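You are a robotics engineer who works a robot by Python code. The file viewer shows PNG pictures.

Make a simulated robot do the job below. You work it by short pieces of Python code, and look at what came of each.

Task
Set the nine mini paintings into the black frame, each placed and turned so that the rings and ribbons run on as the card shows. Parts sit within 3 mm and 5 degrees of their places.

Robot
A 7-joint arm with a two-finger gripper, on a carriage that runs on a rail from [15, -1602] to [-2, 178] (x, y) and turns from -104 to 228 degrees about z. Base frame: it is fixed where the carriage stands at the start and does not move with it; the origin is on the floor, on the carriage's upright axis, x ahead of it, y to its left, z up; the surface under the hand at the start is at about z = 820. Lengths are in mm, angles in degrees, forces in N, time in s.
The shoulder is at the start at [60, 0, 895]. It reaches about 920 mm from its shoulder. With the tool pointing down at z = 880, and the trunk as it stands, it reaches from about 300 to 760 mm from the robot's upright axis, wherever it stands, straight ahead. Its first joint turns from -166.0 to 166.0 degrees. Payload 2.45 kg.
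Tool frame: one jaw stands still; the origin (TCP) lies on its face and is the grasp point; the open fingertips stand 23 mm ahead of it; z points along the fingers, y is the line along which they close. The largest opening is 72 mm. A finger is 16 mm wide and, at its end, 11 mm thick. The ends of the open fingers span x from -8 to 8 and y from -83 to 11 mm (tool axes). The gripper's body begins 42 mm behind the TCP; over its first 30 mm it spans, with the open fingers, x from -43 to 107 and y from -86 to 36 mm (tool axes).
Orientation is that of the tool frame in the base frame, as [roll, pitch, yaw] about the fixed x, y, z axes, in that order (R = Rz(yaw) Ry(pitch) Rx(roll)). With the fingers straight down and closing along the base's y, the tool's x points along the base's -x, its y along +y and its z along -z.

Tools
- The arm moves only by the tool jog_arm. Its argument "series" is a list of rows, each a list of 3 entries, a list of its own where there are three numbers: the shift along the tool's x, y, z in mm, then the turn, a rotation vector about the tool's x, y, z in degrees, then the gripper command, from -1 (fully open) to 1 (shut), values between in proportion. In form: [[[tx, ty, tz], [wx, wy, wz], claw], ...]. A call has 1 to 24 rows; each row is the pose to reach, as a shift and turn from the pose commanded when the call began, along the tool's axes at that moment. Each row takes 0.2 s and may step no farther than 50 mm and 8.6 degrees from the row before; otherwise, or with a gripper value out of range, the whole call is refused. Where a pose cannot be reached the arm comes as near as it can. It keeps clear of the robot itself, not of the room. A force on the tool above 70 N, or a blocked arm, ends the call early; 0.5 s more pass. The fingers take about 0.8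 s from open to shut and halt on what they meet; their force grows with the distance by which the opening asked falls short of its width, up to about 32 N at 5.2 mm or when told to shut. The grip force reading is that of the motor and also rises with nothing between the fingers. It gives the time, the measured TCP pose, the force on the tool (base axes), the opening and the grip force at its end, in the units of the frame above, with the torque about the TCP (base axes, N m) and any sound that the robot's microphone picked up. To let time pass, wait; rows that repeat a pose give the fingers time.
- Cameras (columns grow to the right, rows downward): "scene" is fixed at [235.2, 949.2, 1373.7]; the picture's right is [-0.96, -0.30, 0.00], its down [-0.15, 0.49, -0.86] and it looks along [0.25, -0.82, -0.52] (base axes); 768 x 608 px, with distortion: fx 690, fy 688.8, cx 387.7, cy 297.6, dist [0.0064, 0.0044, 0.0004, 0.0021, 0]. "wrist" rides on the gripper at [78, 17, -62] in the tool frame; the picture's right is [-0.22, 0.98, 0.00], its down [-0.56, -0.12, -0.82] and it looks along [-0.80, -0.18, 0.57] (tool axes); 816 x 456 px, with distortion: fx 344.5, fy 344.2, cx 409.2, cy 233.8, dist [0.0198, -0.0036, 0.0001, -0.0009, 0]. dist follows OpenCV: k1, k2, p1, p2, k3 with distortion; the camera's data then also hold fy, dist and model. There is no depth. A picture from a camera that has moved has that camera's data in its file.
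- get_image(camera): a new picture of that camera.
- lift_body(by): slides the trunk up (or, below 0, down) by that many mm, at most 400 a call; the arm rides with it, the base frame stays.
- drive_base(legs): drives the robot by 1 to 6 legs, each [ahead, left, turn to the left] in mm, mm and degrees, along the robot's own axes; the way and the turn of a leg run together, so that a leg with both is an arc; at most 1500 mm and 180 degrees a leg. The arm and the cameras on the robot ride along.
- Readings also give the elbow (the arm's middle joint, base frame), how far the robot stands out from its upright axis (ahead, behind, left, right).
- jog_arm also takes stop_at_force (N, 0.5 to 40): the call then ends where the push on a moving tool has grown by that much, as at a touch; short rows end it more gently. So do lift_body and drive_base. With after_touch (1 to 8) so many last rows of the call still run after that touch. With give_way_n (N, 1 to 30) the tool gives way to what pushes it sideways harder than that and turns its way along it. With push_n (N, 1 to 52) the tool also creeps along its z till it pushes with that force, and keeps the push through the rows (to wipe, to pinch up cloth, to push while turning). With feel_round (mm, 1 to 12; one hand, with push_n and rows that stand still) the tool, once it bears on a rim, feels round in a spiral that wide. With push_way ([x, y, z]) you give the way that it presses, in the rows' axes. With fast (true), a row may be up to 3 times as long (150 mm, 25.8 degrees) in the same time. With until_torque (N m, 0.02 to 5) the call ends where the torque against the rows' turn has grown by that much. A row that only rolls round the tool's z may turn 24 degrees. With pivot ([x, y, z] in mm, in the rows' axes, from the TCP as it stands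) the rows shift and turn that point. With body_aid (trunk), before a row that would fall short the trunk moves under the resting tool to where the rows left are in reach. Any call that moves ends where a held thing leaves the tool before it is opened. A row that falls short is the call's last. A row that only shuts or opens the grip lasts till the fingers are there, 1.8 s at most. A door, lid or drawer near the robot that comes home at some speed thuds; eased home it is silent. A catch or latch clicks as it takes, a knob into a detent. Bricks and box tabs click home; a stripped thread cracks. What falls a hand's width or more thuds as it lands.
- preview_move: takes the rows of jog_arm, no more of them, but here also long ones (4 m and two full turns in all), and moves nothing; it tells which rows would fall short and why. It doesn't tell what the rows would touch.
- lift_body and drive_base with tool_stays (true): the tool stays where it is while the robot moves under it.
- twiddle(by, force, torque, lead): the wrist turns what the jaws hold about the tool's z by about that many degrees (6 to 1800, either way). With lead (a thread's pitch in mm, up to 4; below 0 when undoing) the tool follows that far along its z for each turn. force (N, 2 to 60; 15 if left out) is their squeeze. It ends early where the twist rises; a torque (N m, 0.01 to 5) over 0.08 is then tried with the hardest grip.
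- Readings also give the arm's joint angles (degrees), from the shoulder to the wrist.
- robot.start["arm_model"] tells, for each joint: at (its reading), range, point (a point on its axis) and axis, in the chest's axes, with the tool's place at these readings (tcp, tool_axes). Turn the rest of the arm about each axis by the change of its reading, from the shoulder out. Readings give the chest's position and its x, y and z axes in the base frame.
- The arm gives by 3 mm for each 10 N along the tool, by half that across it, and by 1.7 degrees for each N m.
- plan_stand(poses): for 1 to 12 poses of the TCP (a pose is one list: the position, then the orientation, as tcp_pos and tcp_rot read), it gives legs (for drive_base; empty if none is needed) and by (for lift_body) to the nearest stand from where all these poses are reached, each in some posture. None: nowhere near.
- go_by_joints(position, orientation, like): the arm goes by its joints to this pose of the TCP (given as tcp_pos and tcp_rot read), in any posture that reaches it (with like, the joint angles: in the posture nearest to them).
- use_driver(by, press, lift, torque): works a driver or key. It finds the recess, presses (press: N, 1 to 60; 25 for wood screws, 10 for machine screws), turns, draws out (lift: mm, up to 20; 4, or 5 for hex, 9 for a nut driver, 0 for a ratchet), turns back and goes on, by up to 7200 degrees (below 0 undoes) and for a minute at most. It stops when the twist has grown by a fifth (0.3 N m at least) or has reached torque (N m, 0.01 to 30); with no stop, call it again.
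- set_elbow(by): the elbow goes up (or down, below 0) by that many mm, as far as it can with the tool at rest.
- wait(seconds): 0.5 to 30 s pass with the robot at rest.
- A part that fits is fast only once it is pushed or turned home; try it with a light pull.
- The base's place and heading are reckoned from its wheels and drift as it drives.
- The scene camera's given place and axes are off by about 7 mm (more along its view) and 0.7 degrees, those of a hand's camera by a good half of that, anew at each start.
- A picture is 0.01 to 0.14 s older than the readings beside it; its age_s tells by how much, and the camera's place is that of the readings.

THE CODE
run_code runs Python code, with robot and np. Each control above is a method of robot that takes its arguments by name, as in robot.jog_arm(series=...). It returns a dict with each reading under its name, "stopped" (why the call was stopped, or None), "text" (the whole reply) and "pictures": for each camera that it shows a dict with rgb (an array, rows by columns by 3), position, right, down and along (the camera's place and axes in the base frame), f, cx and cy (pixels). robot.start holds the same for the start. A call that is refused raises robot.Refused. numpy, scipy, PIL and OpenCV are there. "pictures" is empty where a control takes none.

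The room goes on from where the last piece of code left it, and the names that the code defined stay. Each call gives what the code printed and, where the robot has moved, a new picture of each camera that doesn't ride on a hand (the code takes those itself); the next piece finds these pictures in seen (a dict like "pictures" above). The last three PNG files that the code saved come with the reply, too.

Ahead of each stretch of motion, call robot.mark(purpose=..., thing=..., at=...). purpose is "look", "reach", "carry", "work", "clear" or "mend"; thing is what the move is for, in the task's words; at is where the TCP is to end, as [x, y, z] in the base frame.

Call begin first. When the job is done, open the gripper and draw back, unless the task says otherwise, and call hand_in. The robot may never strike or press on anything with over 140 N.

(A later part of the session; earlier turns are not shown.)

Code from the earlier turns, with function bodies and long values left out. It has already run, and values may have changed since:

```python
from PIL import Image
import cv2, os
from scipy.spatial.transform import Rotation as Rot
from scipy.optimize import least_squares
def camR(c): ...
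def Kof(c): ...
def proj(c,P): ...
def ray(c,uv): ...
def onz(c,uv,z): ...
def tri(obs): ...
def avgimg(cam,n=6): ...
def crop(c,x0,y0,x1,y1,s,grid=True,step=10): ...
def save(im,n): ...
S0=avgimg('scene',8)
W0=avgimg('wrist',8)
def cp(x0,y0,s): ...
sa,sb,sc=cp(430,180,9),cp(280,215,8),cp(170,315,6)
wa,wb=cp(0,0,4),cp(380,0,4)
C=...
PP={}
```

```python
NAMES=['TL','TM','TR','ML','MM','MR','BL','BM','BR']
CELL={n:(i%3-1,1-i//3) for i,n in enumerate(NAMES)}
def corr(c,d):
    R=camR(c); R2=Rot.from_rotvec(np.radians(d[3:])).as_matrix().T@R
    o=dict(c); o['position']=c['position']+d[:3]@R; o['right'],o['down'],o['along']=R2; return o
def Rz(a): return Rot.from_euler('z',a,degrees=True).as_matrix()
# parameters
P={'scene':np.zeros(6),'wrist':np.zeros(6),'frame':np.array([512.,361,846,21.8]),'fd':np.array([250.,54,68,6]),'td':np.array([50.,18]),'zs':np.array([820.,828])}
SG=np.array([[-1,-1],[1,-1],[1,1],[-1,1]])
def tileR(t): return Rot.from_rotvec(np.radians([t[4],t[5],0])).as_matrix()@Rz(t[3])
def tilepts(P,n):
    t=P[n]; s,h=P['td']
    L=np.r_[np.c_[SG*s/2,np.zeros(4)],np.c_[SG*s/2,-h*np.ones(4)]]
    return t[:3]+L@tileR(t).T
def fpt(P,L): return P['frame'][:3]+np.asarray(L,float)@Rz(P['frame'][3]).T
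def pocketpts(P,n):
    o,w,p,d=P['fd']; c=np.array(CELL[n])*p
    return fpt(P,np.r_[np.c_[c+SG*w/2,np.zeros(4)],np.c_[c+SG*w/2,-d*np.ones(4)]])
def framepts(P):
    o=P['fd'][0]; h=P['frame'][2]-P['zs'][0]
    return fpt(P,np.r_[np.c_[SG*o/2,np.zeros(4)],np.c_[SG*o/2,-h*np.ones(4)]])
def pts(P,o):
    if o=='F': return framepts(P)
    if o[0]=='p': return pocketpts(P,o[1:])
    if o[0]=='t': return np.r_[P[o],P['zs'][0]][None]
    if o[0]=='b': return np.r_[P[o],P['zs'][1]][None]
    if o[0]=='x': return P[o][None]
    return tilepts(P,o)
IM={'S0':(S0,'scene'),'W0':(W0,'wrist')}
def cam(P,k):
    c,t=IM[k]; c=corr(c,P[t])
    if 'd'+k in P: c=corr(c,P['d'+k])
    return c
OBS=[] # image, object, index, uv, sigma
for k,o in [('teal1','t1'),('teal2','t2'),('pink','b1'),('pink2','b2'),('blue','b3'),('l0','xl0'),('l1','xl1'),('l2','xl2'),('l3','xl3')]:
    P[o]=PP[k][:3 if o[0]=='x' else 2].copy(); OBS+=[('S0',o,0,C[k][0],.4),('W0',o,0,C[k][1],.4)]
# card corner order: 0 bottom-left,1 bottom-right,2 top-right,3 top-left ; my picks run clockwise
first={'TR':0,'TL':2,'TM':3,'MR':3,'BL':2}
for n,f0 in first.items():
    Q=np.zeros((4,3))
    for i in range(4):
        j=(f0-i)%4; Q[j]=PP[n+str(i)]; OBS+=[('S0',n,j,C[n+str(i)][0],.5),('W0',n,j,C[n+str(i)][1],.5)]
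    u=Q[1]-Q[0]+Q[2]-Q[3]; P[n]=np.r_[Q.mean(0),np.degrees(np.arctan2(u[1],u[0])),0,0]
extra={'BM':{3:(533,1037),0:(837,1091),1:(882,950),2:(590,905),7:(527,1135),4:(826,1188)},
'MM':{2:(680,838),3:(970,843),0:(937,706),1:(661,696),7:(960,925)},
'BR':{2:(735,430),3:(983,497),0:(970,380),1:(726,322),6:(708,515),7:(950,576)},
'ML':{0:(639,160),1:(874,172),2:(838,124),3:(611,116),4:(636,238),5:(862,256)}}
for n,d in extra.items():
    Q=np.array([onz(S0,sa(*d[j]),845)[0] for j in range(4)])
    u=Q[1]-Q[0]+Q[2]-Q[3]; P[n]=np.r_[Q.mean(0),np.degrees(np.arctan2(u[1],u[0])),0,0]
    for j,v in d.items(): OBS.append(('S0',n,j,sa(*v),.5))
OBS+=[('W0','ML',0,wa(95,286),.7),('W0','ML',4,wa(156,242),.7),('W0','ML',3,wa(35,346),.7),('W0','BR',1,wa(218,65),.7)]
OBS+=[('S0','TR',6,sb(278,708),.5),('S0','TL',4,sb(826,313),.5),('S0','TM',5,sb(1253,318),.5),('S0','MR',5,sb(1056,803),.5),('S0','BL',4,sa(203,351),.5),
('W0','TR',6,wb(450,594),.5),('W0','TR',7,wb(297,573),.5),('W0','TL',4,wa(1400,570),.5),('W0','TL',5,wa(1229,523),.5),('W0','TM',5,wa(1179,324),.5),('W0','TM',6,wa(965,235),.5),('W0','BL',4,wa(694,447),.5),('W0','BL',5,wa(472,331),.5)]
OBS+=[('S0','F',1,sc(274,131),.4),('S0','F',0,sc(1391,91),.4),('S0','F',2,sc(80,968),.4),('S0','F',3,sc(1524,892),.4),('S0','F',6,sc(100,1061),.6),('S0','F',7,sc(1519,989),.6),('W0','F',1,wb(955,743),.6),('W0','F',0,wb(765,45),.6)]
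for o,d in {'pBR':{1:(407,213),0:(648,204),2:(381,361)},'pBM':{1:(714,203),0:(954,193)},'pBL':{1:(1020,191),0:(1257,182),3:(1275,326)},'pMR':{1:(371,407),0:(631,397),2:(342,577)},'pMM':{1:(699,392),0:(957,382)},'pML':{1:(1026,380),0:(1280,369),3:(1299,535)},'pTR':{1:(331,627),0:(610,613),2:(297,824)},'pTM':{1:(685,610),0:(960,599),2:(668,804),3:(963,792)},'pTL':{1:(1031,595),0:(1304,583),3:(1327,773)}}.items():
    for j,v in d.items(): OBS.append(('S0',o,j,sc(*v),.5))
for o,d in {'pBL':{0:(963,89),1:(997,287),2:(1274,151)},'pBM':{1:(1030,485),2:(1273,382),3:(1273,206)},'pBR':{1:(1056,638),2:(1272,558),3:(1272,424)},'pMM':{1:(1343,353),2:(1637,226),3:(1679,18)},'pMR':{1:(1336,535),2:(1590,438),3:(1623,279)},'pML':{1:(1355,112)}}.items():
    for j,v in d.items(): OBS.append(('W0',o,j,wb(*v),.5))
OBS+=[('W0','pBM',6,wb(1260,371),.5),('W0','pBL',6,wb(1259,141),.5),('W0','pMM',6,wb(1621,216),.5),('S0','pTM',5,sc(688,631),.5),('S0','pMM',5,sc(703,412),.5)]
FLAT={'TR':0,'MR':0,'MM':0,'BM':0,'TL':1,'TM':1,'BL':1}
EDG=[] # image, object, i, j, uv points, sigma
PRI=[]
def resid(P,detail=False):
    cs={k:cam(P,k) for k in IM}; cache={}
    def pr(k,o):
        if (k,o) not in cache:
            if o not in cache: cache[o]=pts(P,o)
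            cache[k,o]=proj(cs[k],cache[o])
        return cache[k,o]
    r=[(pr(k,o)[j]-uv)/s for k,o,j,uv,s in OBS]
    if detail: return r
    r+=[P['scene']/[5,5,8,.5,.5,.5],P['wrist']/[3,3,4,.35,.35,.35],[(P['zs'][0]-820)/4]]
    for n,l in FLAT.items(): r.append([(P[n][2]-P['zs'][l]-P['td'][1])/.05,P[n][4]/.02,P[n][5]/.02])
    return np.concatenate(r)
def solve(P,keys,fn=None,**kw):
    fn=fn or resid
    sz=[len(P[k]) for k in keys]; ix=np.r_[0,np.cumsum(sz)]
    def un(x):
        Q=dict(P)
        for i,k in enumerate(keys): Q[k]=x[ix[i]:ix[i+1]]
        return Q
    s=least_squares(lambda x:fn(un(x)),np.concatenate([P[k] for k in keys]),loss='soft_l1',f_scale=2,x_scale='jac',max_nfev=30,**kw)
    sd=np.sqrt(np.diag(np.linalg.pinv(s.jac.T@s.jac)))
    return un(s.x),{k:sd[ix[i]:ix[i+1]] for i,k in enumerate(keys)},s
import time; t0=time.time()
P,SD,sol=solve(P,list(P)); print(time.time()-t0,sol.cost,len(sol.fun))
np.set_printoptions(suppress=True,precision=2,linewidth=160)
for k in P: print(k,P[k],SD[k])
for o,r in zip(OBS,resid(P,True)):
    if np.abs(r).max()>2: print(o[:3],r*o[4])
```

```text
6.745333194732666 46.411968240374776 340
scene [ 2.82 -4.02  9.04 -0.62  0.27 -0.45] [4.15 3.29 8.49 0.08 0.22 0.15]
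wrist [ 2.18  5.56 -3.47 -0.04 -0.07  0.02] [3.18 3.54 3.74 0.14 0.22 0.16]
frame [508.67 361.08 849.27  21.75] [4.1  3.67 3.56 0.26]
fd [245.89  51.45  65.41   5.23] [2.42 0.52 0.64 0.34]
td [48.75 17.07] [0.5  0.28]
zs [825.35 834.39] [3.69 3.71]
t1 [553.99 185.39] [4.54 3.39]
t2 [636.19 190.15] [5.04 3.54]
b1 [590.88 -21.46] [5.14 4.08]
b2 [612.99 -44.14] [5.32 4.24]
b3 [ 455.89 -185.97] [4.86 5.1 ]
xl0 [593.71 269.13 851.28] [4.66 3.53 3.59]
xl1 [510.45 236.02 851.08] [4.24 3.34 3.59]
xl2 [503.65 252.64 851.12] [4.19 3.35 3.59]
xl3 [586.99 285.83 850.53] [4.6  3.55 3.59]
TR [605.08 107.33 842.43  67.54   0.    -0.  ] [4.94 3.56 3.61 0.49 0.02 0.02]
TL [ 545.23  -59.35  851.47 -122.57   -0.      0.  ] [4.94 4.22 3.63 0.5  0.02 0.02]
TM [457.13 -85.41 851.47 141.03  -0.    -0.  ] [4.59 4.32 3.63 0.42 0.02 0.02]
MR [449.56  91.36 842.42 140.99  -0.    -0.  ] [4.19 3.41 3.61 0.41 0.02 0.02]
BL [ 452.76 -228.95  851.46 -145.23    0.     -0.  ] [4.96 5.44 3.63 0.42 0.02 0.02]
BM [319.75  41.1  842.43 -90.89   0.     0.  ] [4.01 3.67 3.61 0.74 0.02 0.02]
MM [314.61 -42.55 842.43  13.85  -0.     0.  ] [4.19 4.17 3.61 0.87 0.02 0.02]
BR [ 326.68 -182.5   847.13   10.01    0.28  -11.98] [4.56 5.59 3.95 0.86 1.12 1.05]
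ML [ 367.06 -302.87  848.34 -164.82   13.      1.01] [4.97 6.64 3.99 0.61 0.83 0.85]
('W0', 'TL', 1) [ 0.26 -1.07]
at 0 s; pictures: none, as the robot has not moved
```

```python
def rect(c,O,U,V,n=(120,120)):
    # O top-left corner, U right edge vector, V down edge vector
    a,b=np.meshgrid((np.arange(n[0])+.5)/n[0],(np.arange(n[1])+.5)/n[1])
    uv=proj(c,O+a[...,None]*U+b[...,None]*V).astype(np.float32)
    return cv2.remap(c['rgb'],uv[...,0],uv[...,1],cv2.INTER_CUBIC)
def tileimg(c,P,n,N=120):
    q=tilepts(P,n); return rect(c,q[3],q[2]-q[3],q[0]-q[3],(N,N))
cc=lambda X,Y:[500+(1450-X)/5-.5,170+(1250-Y)/5-.5]
src=np.float32([cc(251,235),cc(1133,196),cc(1258,938),cc(435,1047)])
N=120;Pp=161;T=2*Pp+N
H=cv2.getPerspectiveTransform(src,np.float32([[0,0],[T,0],[T,T],[0,T]]))
CARD=cv2.warpPerspective(W0['rgb'],H,(T,T),flags=cv2.INTER_CUBIC)
def mosaic(k):
    M=np.zeros((T,T,3),np.uint8)+60
    for i,n in enumerate(NAMES): M[i//3*Pp:i//3*Pp+N,i%3*Pp:i%3*Pp+N]=tileimg(cam(P,k),P,n)
    return M
pad=np.zeros((T,30,3),np.uint8)+255
save(np.hstack([CARD,pad,mosaic('S0'),pad,mosaic('W0')]),'a.png')
c=cam(P,'S0')
def ortho(c,z,x0,x1,y0,y1,s):
    return rect(c,np.array([x0,y1,z]),np.array([x1-x0,0,0.]),np.array([0,y0-y1,0.]),(int((x1-x0)*s),int((y1-y0)*s)))
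im=ortho(c,P['zs'][0],200,900,-420,620,1.2).copy()
tp=lambda q:np.int32(np.c_[(q[:,0]-200)*1.2,(620-q[:,1])*1.2])
for n in NAMES:
    cv2.polylines(im,[tp(tilepts(P,n)[:4])],True,(0,255,0),1); cv2.polylines(im,[tp(pocketpts(P,n)[:4])],True,(0,255,0),1)
    cv2.putText(im,n,tuple(int(v) for v in tp(P[n][None])[0]),0,.5,(255,255,255),1); cv2.putText(im,n,tuple(int(v) for v in tp(pocketpts(P,n).mean(0)[None])[0]),0,.5,(255,255,255),1)
save(im,'b.png')
print('board',onz(c,[sb(56,356),sa(556,985),sa(765,258),[347.5,187]],P['zs'][1]))
print('table edge',onz(c,[sa(992,210),sa(900,570),sa(727,1180),[432,606]],P['zs'][0]))
print('card', tri([(c,np.array([262,274.])),(cam(P,'W0'),wb(323,850))]),tri([(c,np.array([98,453.])),(cam(P,'W0'),wb(1650,651))]),tri([(c,np.array([128,122.])),(cam(P,'W0'),np.array(cc(1262,41)))]))
for z in(850,900,950,1000,1050):print('tray',onz(c,[[75,402],[63,360],[0,472]],z).round(0).tolist())
```

```text
board [[ 680.89   41.07  834.39]
 [ 346.41   31.86  834.39]
 [ 356.41 -276.9   834.39]
 [ 690.34 -274.51  834.39]]
table edge [[ 315.35 -337.99  825.35]
 [ 312.22 -159.3   825.35]
 [ 310.95   69.58  825.35]
 [ 304.06  570.03  825.35]]
card (array([702.74,  88.93, 829.7 ]), [array([-0.5, -0.8]), array([ 0. , -0.9])]) (array([695.6 , 504.55, 830.02]), [array([0.1, 0.1]), array([-0. ,  0.1])]) (array([ 844.71,  158.92, 1081.48]), [array([-0.2, -1.2]), array([ 0.1, -1.3])])
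tray [[756.0, 459.0, 850.0], [823.0, 396.0, 850.0], [756.0, 573.0, 850.0]]
tray [[706.0, 505.0, 900.0], [767.0, 448.0, 900.0], [706.0, 608.0, 900.0]]
tray [[656.0, 551.0, 950.0], [711.0, 500.0, 950.0], [656.0, 643.0, 950.0]]
tray [[606.0, 597.0, 1000.0], [654.0, 552.0, 1000.0], [607.0, 678.0, 1000.0]]
tray [[557.0, 643.0, 1050.0], [598.0, 604.0, 1050.0], [557.0, 713.0, 1050.0]]
at 0 s; pictures: a.png, b.png
```

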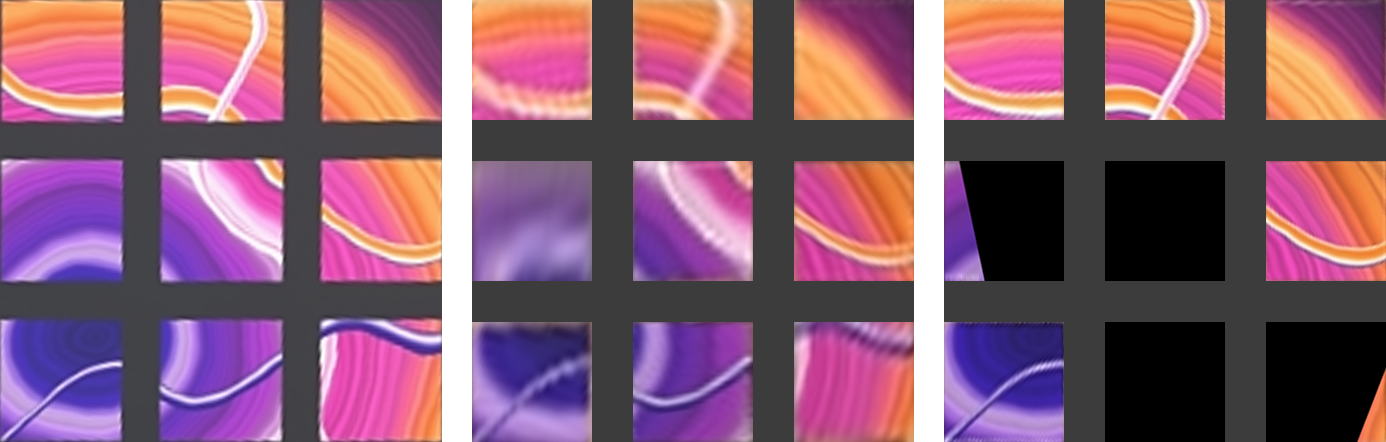

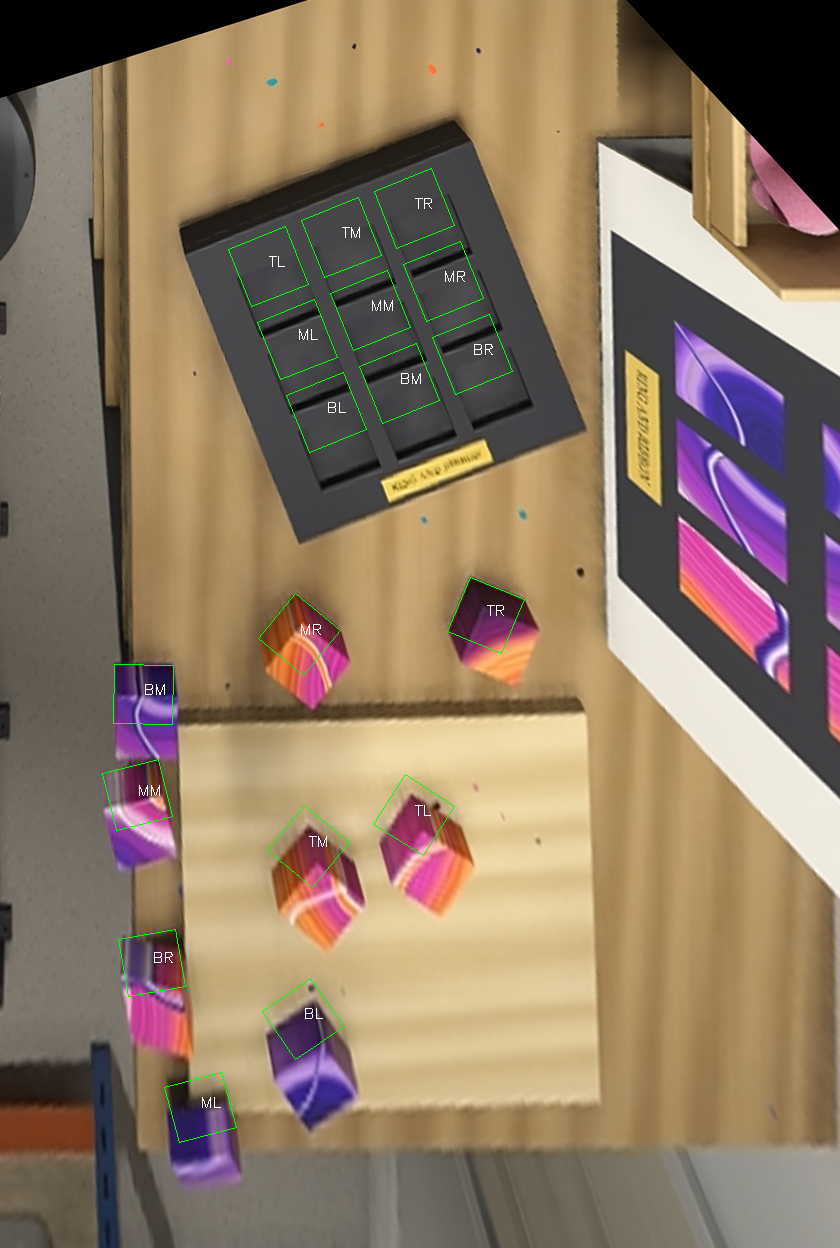

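```python
from scipy.spatial.transform import Slerp
R0=np.diag([-1.,1,-1])
def toolR(psi,tilt=(0,0)): return Rot.from_rotvec(np.radians([tilt[0],tilt[1],0])).as_matrix()@Rz(psi)@R0
def rpy(R): return Rot.from_matrix(R).as_euler('xyz',degrees=True)
def Rof(r): return Rot.from_euler('xyz',r['tcp_rot'],degrees=True).as_matrix()
def claw(o): return float(np.clip(1-o/36,-1,1))
# state: x,y,z,psi,tiltx,tilty,opening
CMD=np.array([366.,85.,1088.1,0,0,0,72])
def torows(states,base=None):
    b=CMD if base is None else base
    Rb=toolR(b[3],b[4:6]); rows=[]
    for s in states:
        rows.append([(Rb.T@(s[:3]-b[:3])).round(3).tolist(),np.degrees(Rot.from_matrix(Rb.T@toolR(s[3],s[4:6])).as_rotvec()).round(3).tolist(),claw(s[6])])
    return rows
LOG=[]
def run(states,**kw):
    global CMD,LAST
    r=robot.jog_arm(series=torows(states),**kw); CMD=np.array(states[-1],float); LAST=r
    e=np.degrees(Rot.from_matrix(Rof(r)@toolR(CMD[3],CMD[4:6]).T).as_rotvec())
    print('t',r['time_s'],'stop',r['stopped'],'pos',r['tcp_pos'],'err',np.array(r['tcp_pos'])-CMD[:3],e,'F',r['force'],'open',r['opening'],r['grasp_force'],'J',r['joint angles'],{k:v for k,v in r.items() if 'sound' in k or 'hear' in k})
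    LOG.append((CMD.copy(),{k:v for k,v in r.items() if k!='pictures'})); return r
def sample(dense,vmax=45,wmax=8.2,nmin=2,ramp=2.):
    d=np.diff(dense,axis=0)
    c=np.maximum(np.linalg.norm(d[:,:3],axis=1)/vmax,np.linalg.norm(d[:,3:6],axis=1)/wmax)+1e-9
    s=np.r_[0,np.cumsum(c)]
    n=nmin
    while True:
        i=np.arange(n); w=np.minimum(1,np.minimum(i+1,n-i)/(ramp+.5))
        if w.sum()>=s[-1]: break
        n+=1
    q=np.cumsum(w)/w.sum()*s[-1]
    return np.stack([np.interp(q,s,dense[:,j]) for j in range(7)],1)
def line(a,b,**kw): return sample(np.linspace(a,b,50),**kw)
sm=lambda x:(lambda t:t*t*(3-2*t))(np.clip(x,0,1))
def arc(a,b,ztop,t0=.12,t1=.92,**kw):
    t=np.linspace(0,1,400); h=sm((t-t0)/(t1-t0))
    D=a+(b-a)*h[:,None]
    D[:,2]=a[2]+(ztop-a[2])*np.sin(np.clip(t/.3,0,1)*np.pi/2)+(b[2]-ztop)*(1-np.sin(np.clip((1-t)/.3,0,1)*np.pi/2))
    return sample(D,**kw)
DEPTH=9.0
KP={'TM':-90,'TR':0,'MR':-90,'TL':0,'ML':90,'MM':0,'BL':90,'BM':90,'BR':0}
ORDER=list(KP)
def grasp(n,up=0,gap=2.,op=66):
    t=P[n]; psi=t[3]+KP[n]; R=toolR(psi,t[4:6])
    return np.r_[t[:3]+R[:,1]*(P['td'][0]/2+gap)-R[:,2]*(23-DEPTH+up),psi,t[4],t[5],op]
def place0(n,up=0,op=46):
    psi=P['frame'][3]+KP[n]; R=toolR(psi); c=pocketpts(P,n)[4:].mean(0)+[0,0,P['td'][1]]
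    return np.r_[c+R[:,1]*P['td'][0]/2-R[:,2]*(23-DEPTH+up),psi,0,0,op]
for n in ORDER:
    g,p=grasp(n),place0(n); print(n,g,p)
    gu,pu=grasp(n,60),place0(n,50)
    st=[(CMD+gu)/2,gu,g,gu,gu*2/3+pu/3,gu/3+pu*2/3,pu,p]
    print('   ',robot.preview_move(series=torows(st))['text'])
```

```text
TM [436.63 -68.83 865.47  51.03  -0.    -0.    66.  ] [507.07 430.86 875.11 -68.25   0.     0.    46.  ]
    every row is in reach
TR [580.71 117.41 856.43  67.54   0.    -0.    66.  ] [536.15 468.7  875.11  21.75   0.     0.    46.  ]
    every row is in reach
MR [429.07 107.96 856.42  50.99  -0.    -0.    66.  ] [592.06 394.35 875.11 -68.25   0.     0.    46.  ]
    every row is in reach
TL [ 567.46  -73.55  865.47 -122.57   -0.      0.     66.  ] [414.65 420.23 875.11  21.75   0.     0.    46.  ]
    every row is in reach
ML [ 392.77 -299.24  863.09  -74.82   13.      1.01   66.  ] [425.28 327.81 875.11 111.75   0.     0.    46.  ]
    every row is in reach
MM [308.3  -16.95 856.43  13.85  -0.     0.    66.  ] [499.64 383.72 875.11  21.75   0.     0.    46.  ]
    would fall short: row 3 (row 3: joint 4 at its end (1 is at the shoulder); short by 11.0 mm and 0.0 degrees; another posture of the arm reaches the last pose; with body_aid the robot looks for a place from which the rows are in reach)
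BL [ 474.42 -213.91  865.46  -55.23    0.     -0.     66.  ] [449.52 267.06 875.11 111.75   0.     0.    46.  ]
    every row is in reach
BM [320.16  67.47 856.43  -0.89   0.     0.    66.  ] [510.27 291.3  875.11 111.75   0.     0.    46.  ]
    every row is in reach
BR [ 319.27 -156.59  860.     10.01    0.28  -11.98   66.  ] [584.62 347.2  875.11  21.75   0.     0.    46.  ]
    every row is in reach
at 0 s; pictures: scene
```

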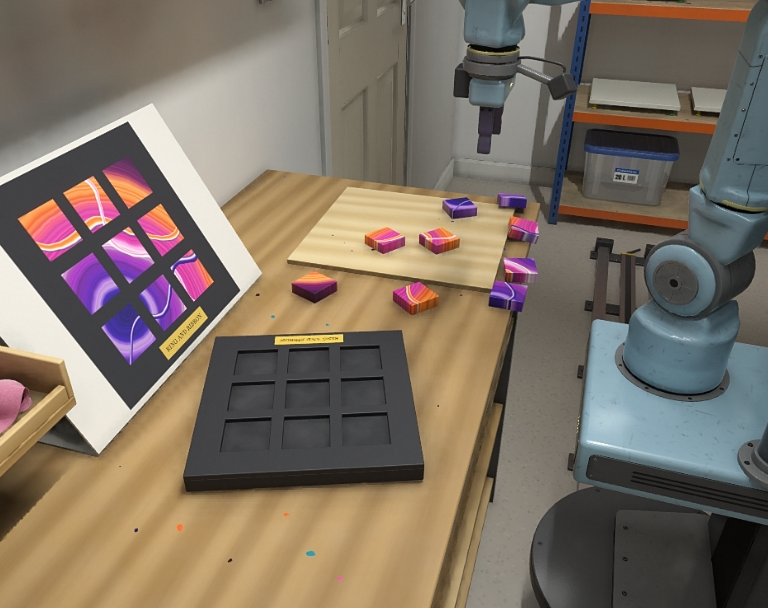

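```python
g=grasp('TM'); robot.mark(purpose='reach',thing='top-middle mini painting',at=g[:3].round(1).tolist())
gu=grasp('TM',70)
t=np.linspace(0,1,200); D=CMD+(gu-CMD)*np.sin(t*np.pi/2)[:,None]; D[:,2]=CMD[2]+(gu[2]-CMD[2])*t
r=run(sample(D)); print(r['text']); print(r.keys())
def shot(k,camn='wrist',n=5):
    c=avgimg(camn,n); c['cmd']=CMD.copy(); c['read']={k:v for k,v in LAST.items() if k!='pictures'}; ALL[k]=(c,camn); return c
ALL=dict(IM)
W1=shot('W1'); S1=shot('S1','scene')
def cam(P,k):
    c,t=ALL[k]; c=corr(c,P[t])
    if 'd'+k in P: c=corr(c,P['d'+k])
    return c
E12=[(0,1),(1,2),(2,3),(3,0),(4,5),(5,6),(6,7),(7,4),(0,4),(1,5),(2,6),(3,7)]
def overlay(k,objs,s=2):
    c=cam(P,k); im=cv2.resize(c['rgb'],None,fx=s,fy=s,interpolation=cv2.INTER_CUBIC).copy()
    for o in objs:
        q=pts(P,o)
        for uv in proj(c,q):
            if abs(uv).max()<3000: cv2.circle(im,tuple(int(v) for v in np.round((uv+.5)*s-.5)),2,(0,255,0),-1)
    return im
save(overlay('W1',NAMES+['F']+['p'+n for n in NAMES]+['t1','t2','b1','b2','b3']),'a.png')
print(Rof(r).T@(W1['position']-r['tcp_pos']), toolR(CMD[3]).T@(W1['position']-CMD[:3]))
```

```text
t 2.3 stop None pos [437.3, -68.8, 935.2] err [ 0.67  0.03 -0.27] [-0.01  0.14 -0.13] F [0.3, 0.5, 0.4] open 65.9 0.1 J [37.2, 11.0, 30.6, 118.8, -23.5, 60.8, -70.0] {}
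time_s: 2.3
tcp_pos: [437.3, -68.8, 935.2]
tcp_rot: [179.9, -0.1, -129.1]
force: [0.3, 0.5, 0.4]
torque: [-0.03, -0.02, -0.01]
opening: 65.9
grasp_force: 0.1
joint angles: [37.2, 11.0, 30.6, 118.8, -23.5, 60.8, -70.0]
elbow: [159.2, -52.7, 1288.1]
joints allow a turn about the tool's z of: [250.0, -130.0]
trunk travel left (down, up): [-378.0, 212.0]
robot x, y, heading: [-1.2, -1.9, -0.2]
stands out: [512.0, 228.0, 389.0, 1813.0]
chest position: [0.8, -0.2, 895.8]
chest axes: [[1.0, 0.0, -0.0001], [0.0, 1.0, 0.0], [0.0001, 0.0, 1.0]]
dict_keys(['stopped', 'text', 'time_s', 'tcp_pos', 'tcp_rot', 'force', 'torque', 'opening', 'grasp_force', 'joint angles', 'elbow', "joints allow a turn about the tool's z of", 'trunk travel left (down, up)', 'robot x, y, heading', 'stands out', 'chest position', 'chest axes', 'pictures'])
[ 77.81  16.6  -63.94] [ 77.22  16.16 -63.83]
at 2 s; pictures: scene, a.png
```

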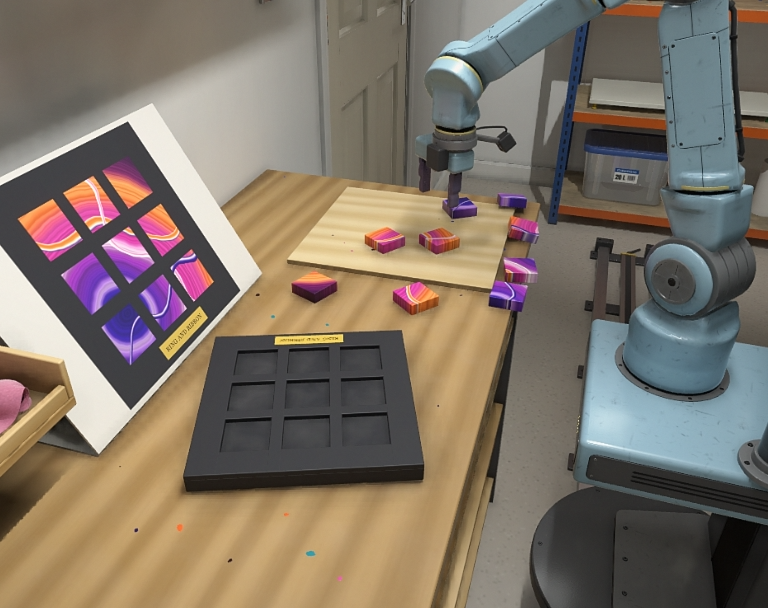

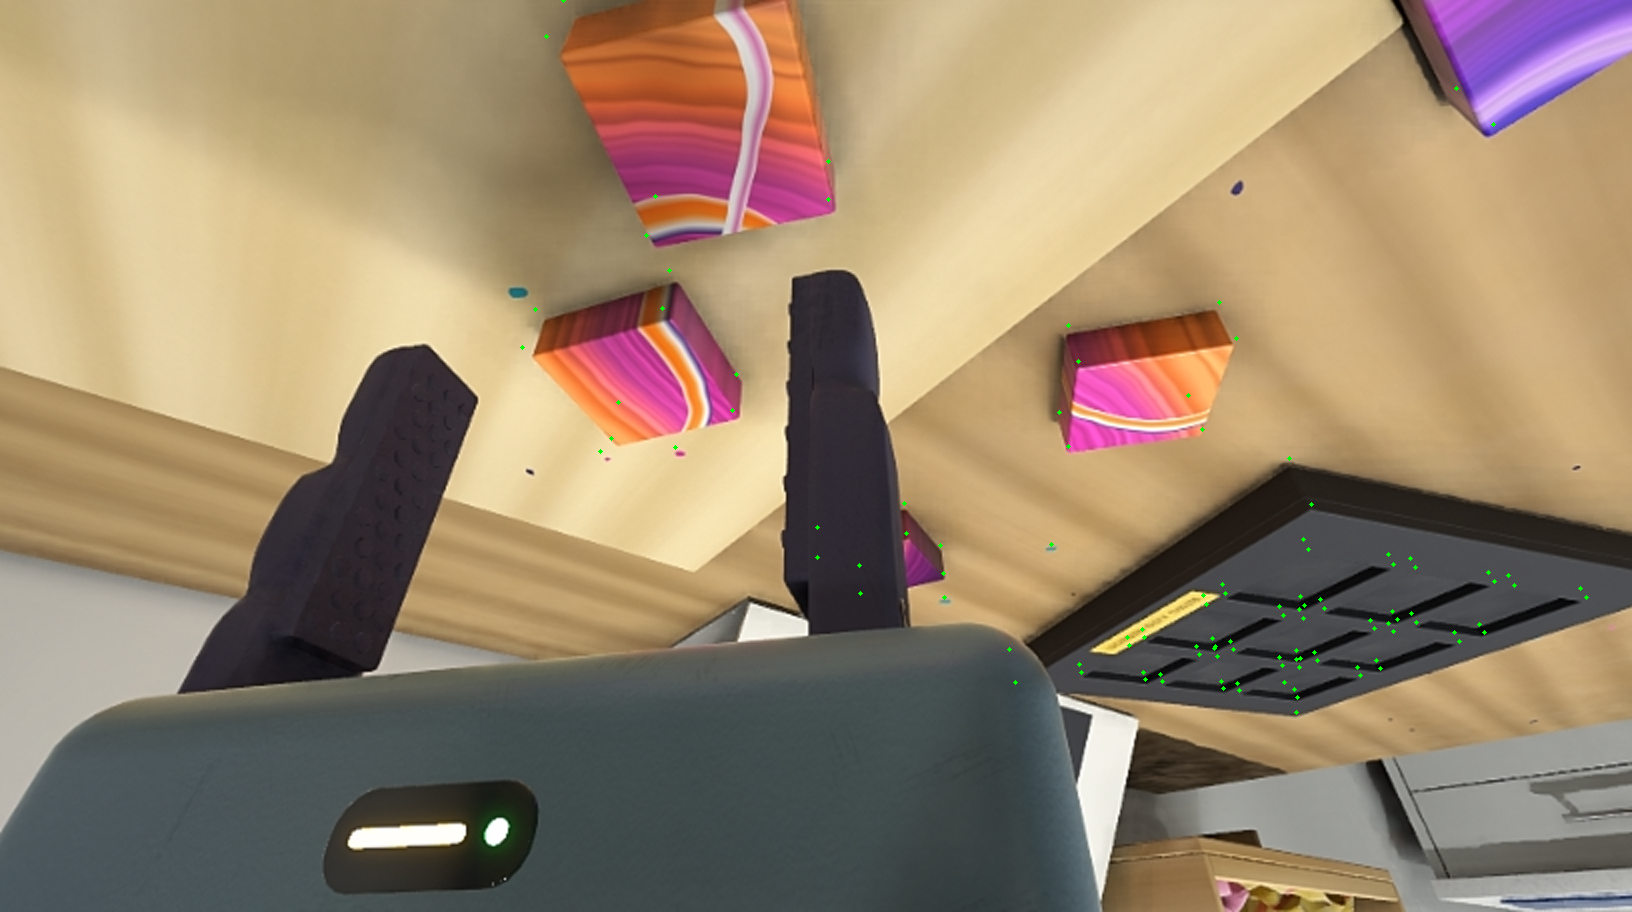

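```python
for c,b in((W0,np.array([366.,85.,1088.1,0,0,0,72])),(W1,CMD)):
    R=toolR(b[3]); print(R.T@(c['position']-b[:3])); print(np.array2string(camR(c)@R,precision=4))
save(crop(W1,150,120,470,350,5,step=20),'a.png')
save(crop(W1,240,0,640,240,4,step=20),'b.png')
save(crop(S1,400,120,530,260,8),'c.png')
c=cam(P,'W1'); R=toolR(CMD[3])
for L in([8,0,23],[-8,0,23],[8,11,23],[8,-66,23],[-8,-66,23]): print(L,proj(W1,CMD[:3]+R@L),proj(c,CMD[:3]+R@L),proj(cam(P,'S1'),CMD[:3]+R@L))
```

```text
[ 77.9  15.9 -61.8]
[[-0.2175  0.9761  0.0007]
 [-0.5602 -0.1242 -0.819 ]
 [-0.7993 -0.1786  0.5738]]
[ 77.22  16.16 -63.83]
[[-0.2171  0.9761  0.    ]
 [-0.5615 -0.1248 -0.818 ]
 [-0.7985 -0.1776  0.5752]]
[8, 0, 23] [406.79 137.64] [400.51 123.16] [454.69 206.9 ]
[-8, 0, 23] [416.97 173.48] [411.11 159.52] [446.86 209.13]
[8, 11, 23] [441.65 131.39] [434.17 116.83] [458.97 209.28]
[8, -66, 23] [220.37 170.41] [220.01 156.43] [430.18 193.3 ]
[-8, -66, 23] [248.   200.07] [247.02 186.64] [422.51 195.35]
at 2 s; pictures: a.png, b.png, c.png
```

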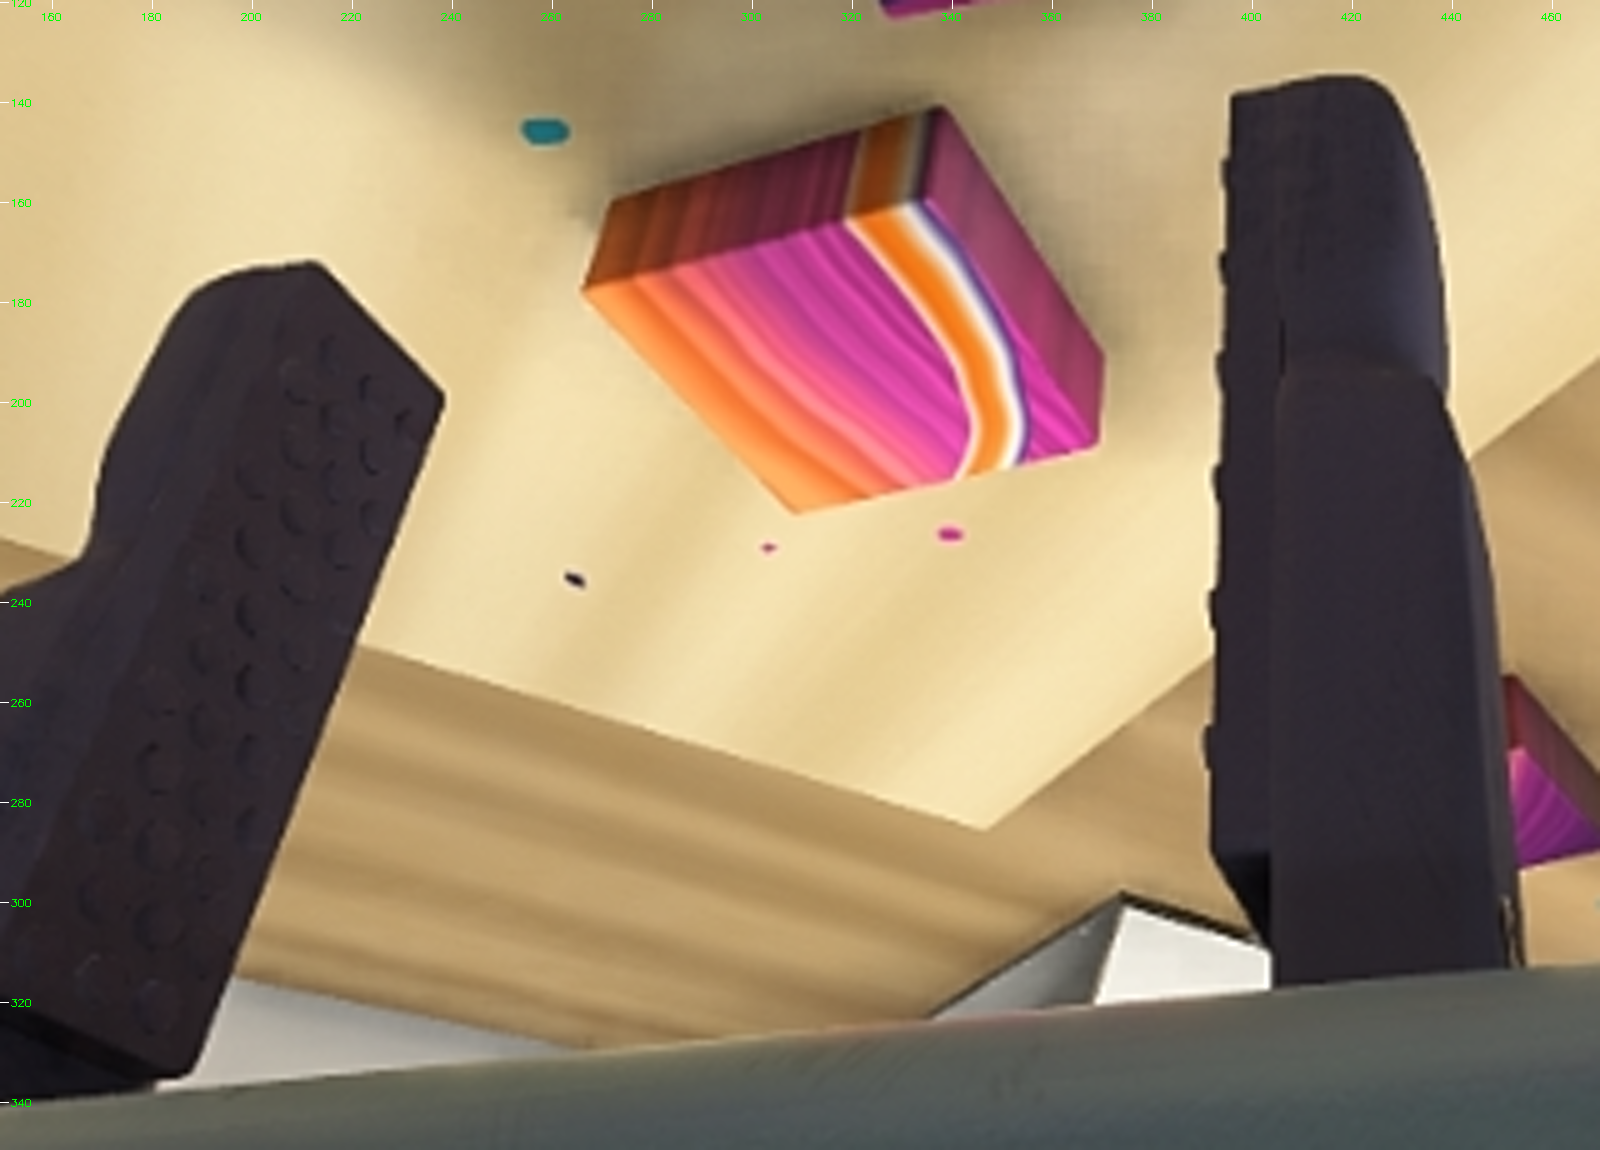

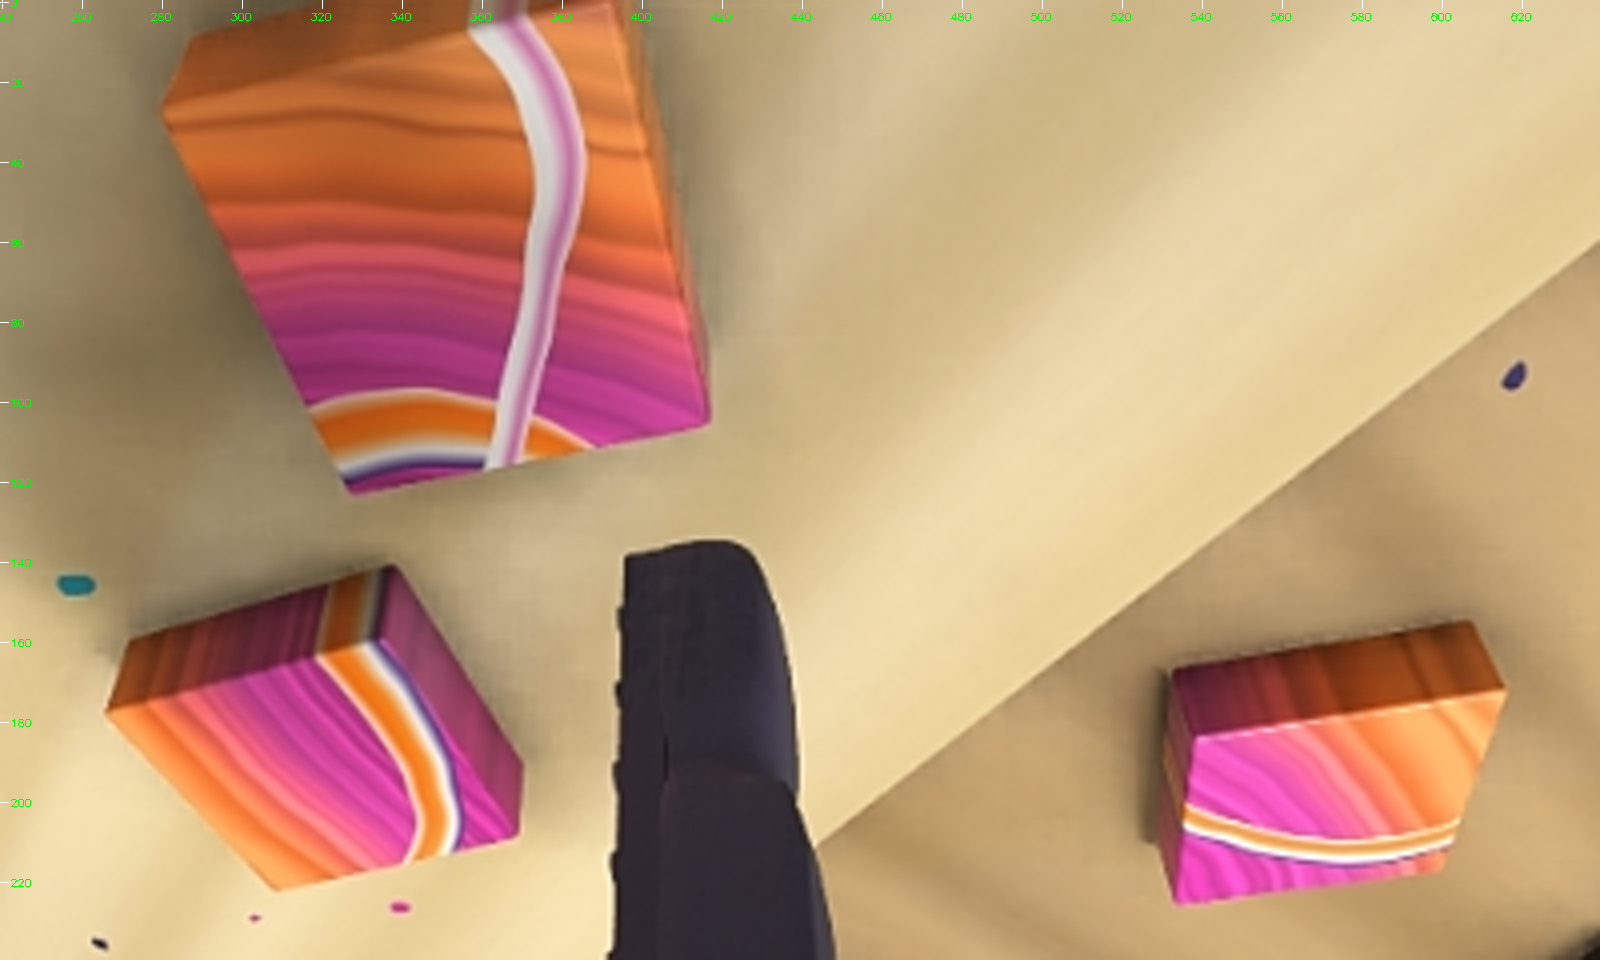

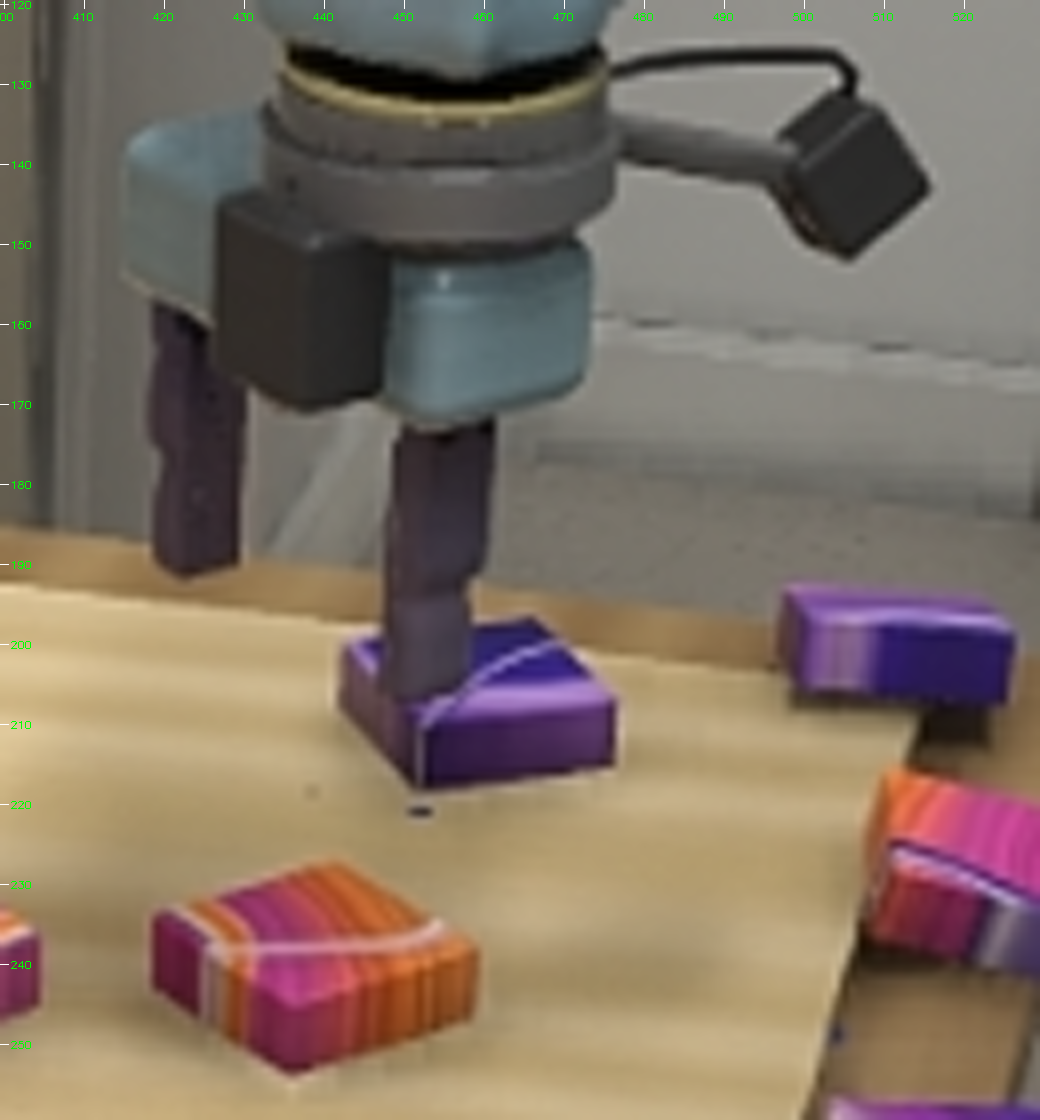

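```python
MR_=np.array([[-0.2173,0.9761,0.0003],[-0.5608,-0.1245,-0.8185],[-0.7989,-0.1781,0.5745]]); u_,_,v_=np.linalg.svd(MR_); MR_=u_@v_; MP_=np.array([78,16.6,-62.3])
W0['cmd']=np.array([366.,85.,1088.1,0,0,0,72]); S0['cmd']=W0['cmd']
def toolpose(P,k):
    b=ALL[k][0]['cmd']; d=P.get('dW'+k[1:],np.zeros(6))
    return b[:3]+d[:3],Rot.from_rotvec(np.radians(d[3:])).as_matrix()@toolR(b[3],b[4:6])
def cam(P,k):
    c,t=ALL[k]
    if t=='wrist':
        p,R=toolpose(P,k); c=dict(c); c['position']=p+R@MP_; c['right'],c['down'],c['along']=MR_@R.T
    return corr(c,P[t])
P['fg']=np.array([8.,23,-23,0]); P['dW0']=np.zeros(6); P['dW1']=np.zeros(6)
def pts2(P,o,k):
    if o=='G':
        p,R=toolpose(P,k); w,z,z2,e=P['fg']; op=ALL[k][0]['cmd'][6]
        return p+np.array([[w,e,z],[w,-op-e,z],[-w,-op-e,z],[w,e,z2],[-w,-op-e,z2]])@R.T
    if o[0]=='h':
        p,R=toolpose(P,k); return p+tilepts(P,o)@(R@R0).T
    return pts(P,o)
a1,b1,c1=cp(150,120,5),cp(240,0,4),cp(400,120,8); f2=cp(0,0,2)
for j,v in enumerate([(1232,96),(316,259),(448,398),(1213,855),(192,1078)]): OBS.append(('W1','G',j,a1(*v),.7))
OBS+=[('S1','G',1,c1(240,566),.5),('S1','G',2,c1(186,579),.5)]
for o,d in {'TM':{0:(349,496),1:(712,424),3:(160,113),7:(190,36)},'TL':{2:(105,711),3:(276,892),0:(520,835),6:(129,639),5:(394,562),4:(524,764)},'MR':{3:(1194,738),2:(1507,688),0:(1176,906),1:(1441,870),7:(1173,669),6:(1473,620)},'b1':{0:(400,907)},'b2':{0:(254,917)}}.items():
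    for j,v in d.items(): OBS.append(('W1',o,j,b1(*v),.5))
OBS+=[('W1','t1',0,f2(1051,548),.5),('W1','t2',0,f2(945,601),.5),('W1','F',0,f2(1312,510),.7),('W1','F',2,f2(1297,716),.7)]
def ekey(o): return o
def obsres(P,OB,ED):
    cs={};cache={}
    def cm(k):
        if k not in cs: cs[k]=cam(P,k)
        return cs[k]
    def p3(k,o):
        if (k,o) not in cache: cache[k,o]=pts2(P,o,k)
        return cache[k,o]
    def pr(k,o):
        if (k,o,1) not in cache: cache[k,o,1]=proj(cm(k),p3(k,o))
        return cache[k,o,1]
    r=[(pr(k,o)[j]-uv)/s for k,o,j,uv,s in OB]
    for k,o,i,j,nn,s in ED:
        c=cm(k)
        if (k,o,2) not in cache: cache[k,o,2]=(p3(k,o)-c['position'])@np.array([c['right'],c['down'],c['along']]).T
        X=cache[k,o,2]; a,b=X[i],X[j]
        l=np.array([a[1]*b[2]-a[2]*b[1],a[2]*b[0]-a[0]*b[2],a[0]*b[1]-a[1]*b[0]])
        r.append((nn@l[:2]+l[2])/np.hypot(l[0],l[1])*c['f']/s)
    return r
def priors(P):
    r=[P['scene']/[5,5,8,.5,.5,.5],P['wrist']/[3,3,4,.35,.35,.35],[(P['zs'][0]-820)/8],(P['fg']-[8,23,-23,0])/[.4,.4,10,.3]]
    for n,l in FLAT.items(): r.append([(P[n][2]-P['zs'][l]-P['td'][1])/.05,P[n][4]/.02,P[n][5]/.02])
    for k in P:
        if k[:2]=='dW': r.append(P[k]/[.5,.5,.4,.12,.12,.12])
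        if k[0]=='h': r.append(P[k][4:6]/1.5)
        if k[0]=='s' and k!='scene': r.append([(P[k][2]-(P['frame'][2]-P['fd'][3]+P['td'][1]))/SEATS,P[k][4]/SEATS,P[k][5]/SEATS])
    for f in PRI: r.append(np.atleast_1d(f(P)))
    return r
SEATS=.1
def resid(P): return np.concatenate(obsres(P,OBS,EDG)+priors(P))
t0=time.time();P,SD,sol=solve(P,list(P)); print(time.time()-t0,sol.cost,len(sol.fun))
def show(keys=None):
    for k in keys or P:
        if k in ('td',) or k[0] not in 'tbx': print(k,P[k],SD.get(k))
show()
for o,r in zip(OBS,obsres(P,OBS,[])):
    if np.abs(r).max()>2: print(o[:3],r*o[4])
```

```text
8.984994888305664 58.98744649807955 414
scene [ 3.05  0.79  3.58 -0.69  0.25 -0.49] [2.8  1.6  3.57 0.08 0.14 0.11]
wrist [ 3.47  2.48 -2.7   0.14  0.09  0.09] [0.37 0.45 0.79 0.11 0.14 0.12]
frame [507.44 366.1  845.01  21.8 ] [1.26 1.32 0.86 0.16]
fd [246.89  51.68  65.69   5.19] [0.9  0.21 0.24 0.34]
td [48.94 17.05] [0.19 0.17]
zs [820.42 829.88] [0.84 0.81]
TR [604.47 111.26 837.48  67.55   0.     0.  ] [0.96 0.83 0.8  0.44 0.02 0.02]
TL [ 543.98  -55.61  846.93 -122.51    0.      0.  ] [0.69 0.56 0.77 0.29 0.02 0.02]
TM [455.87 -82.02 846.94 141.14  -0.     0.  ] [0.57 0.49 0.77 0.26 0.02 0.02]
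MR [448.64  94.85 837.47 141.35   0.    -0.  ] [0.67 0.63 0.8  0.27 0.02 0.02]
BL [ 451.58 -225.65  846.93 -145.12    0.     -0.  ] [0.8  0.9  0.77 0.38 0.02 0.02]
BM [317.99  43.95 837.47 -90.83   0.     0.  ] [0.75 1.11 0.8  0.72 0.02 0.02]
MM [312.87 -40.02 837.47  13.9   -0.     0.  ] [0.76 1.27 0.8  0.85 0.02 0.02]
BR [ 325.11 -179.55  842.59   10.28    0.29  -12.03] [0.85 2.3  1.56 0.84 1.12 1.05]
ML [ 365.6  -299.19  844.14 -164.77   13.18    1.04] [1.06 2.38 1.49 0.58 0.83 0.86]
fg [  7.63  23.05 -30.54   0.42] [0.15 0.4  0.55 0.22]
dW0 [-0.02  0.23 -0.24 -0.05 -0.01 -0.02] [0.44 0.46 0.39 0.09 0.09 0.09]
dW1 [ 0.04 -0.22  0.25 -0.01  0.02  0.  ] [0.44 0.47 0.39 0.09 0.1  0.09]
('W0', 'TL', 1) [ 0.39 -1.27]
('S0', 'F', 6) [0.42 1.24]
('W0', 'pMM', 3) [ 0.37 -1.13]
at 2 s; pictures: none, as the robot has not moved
```

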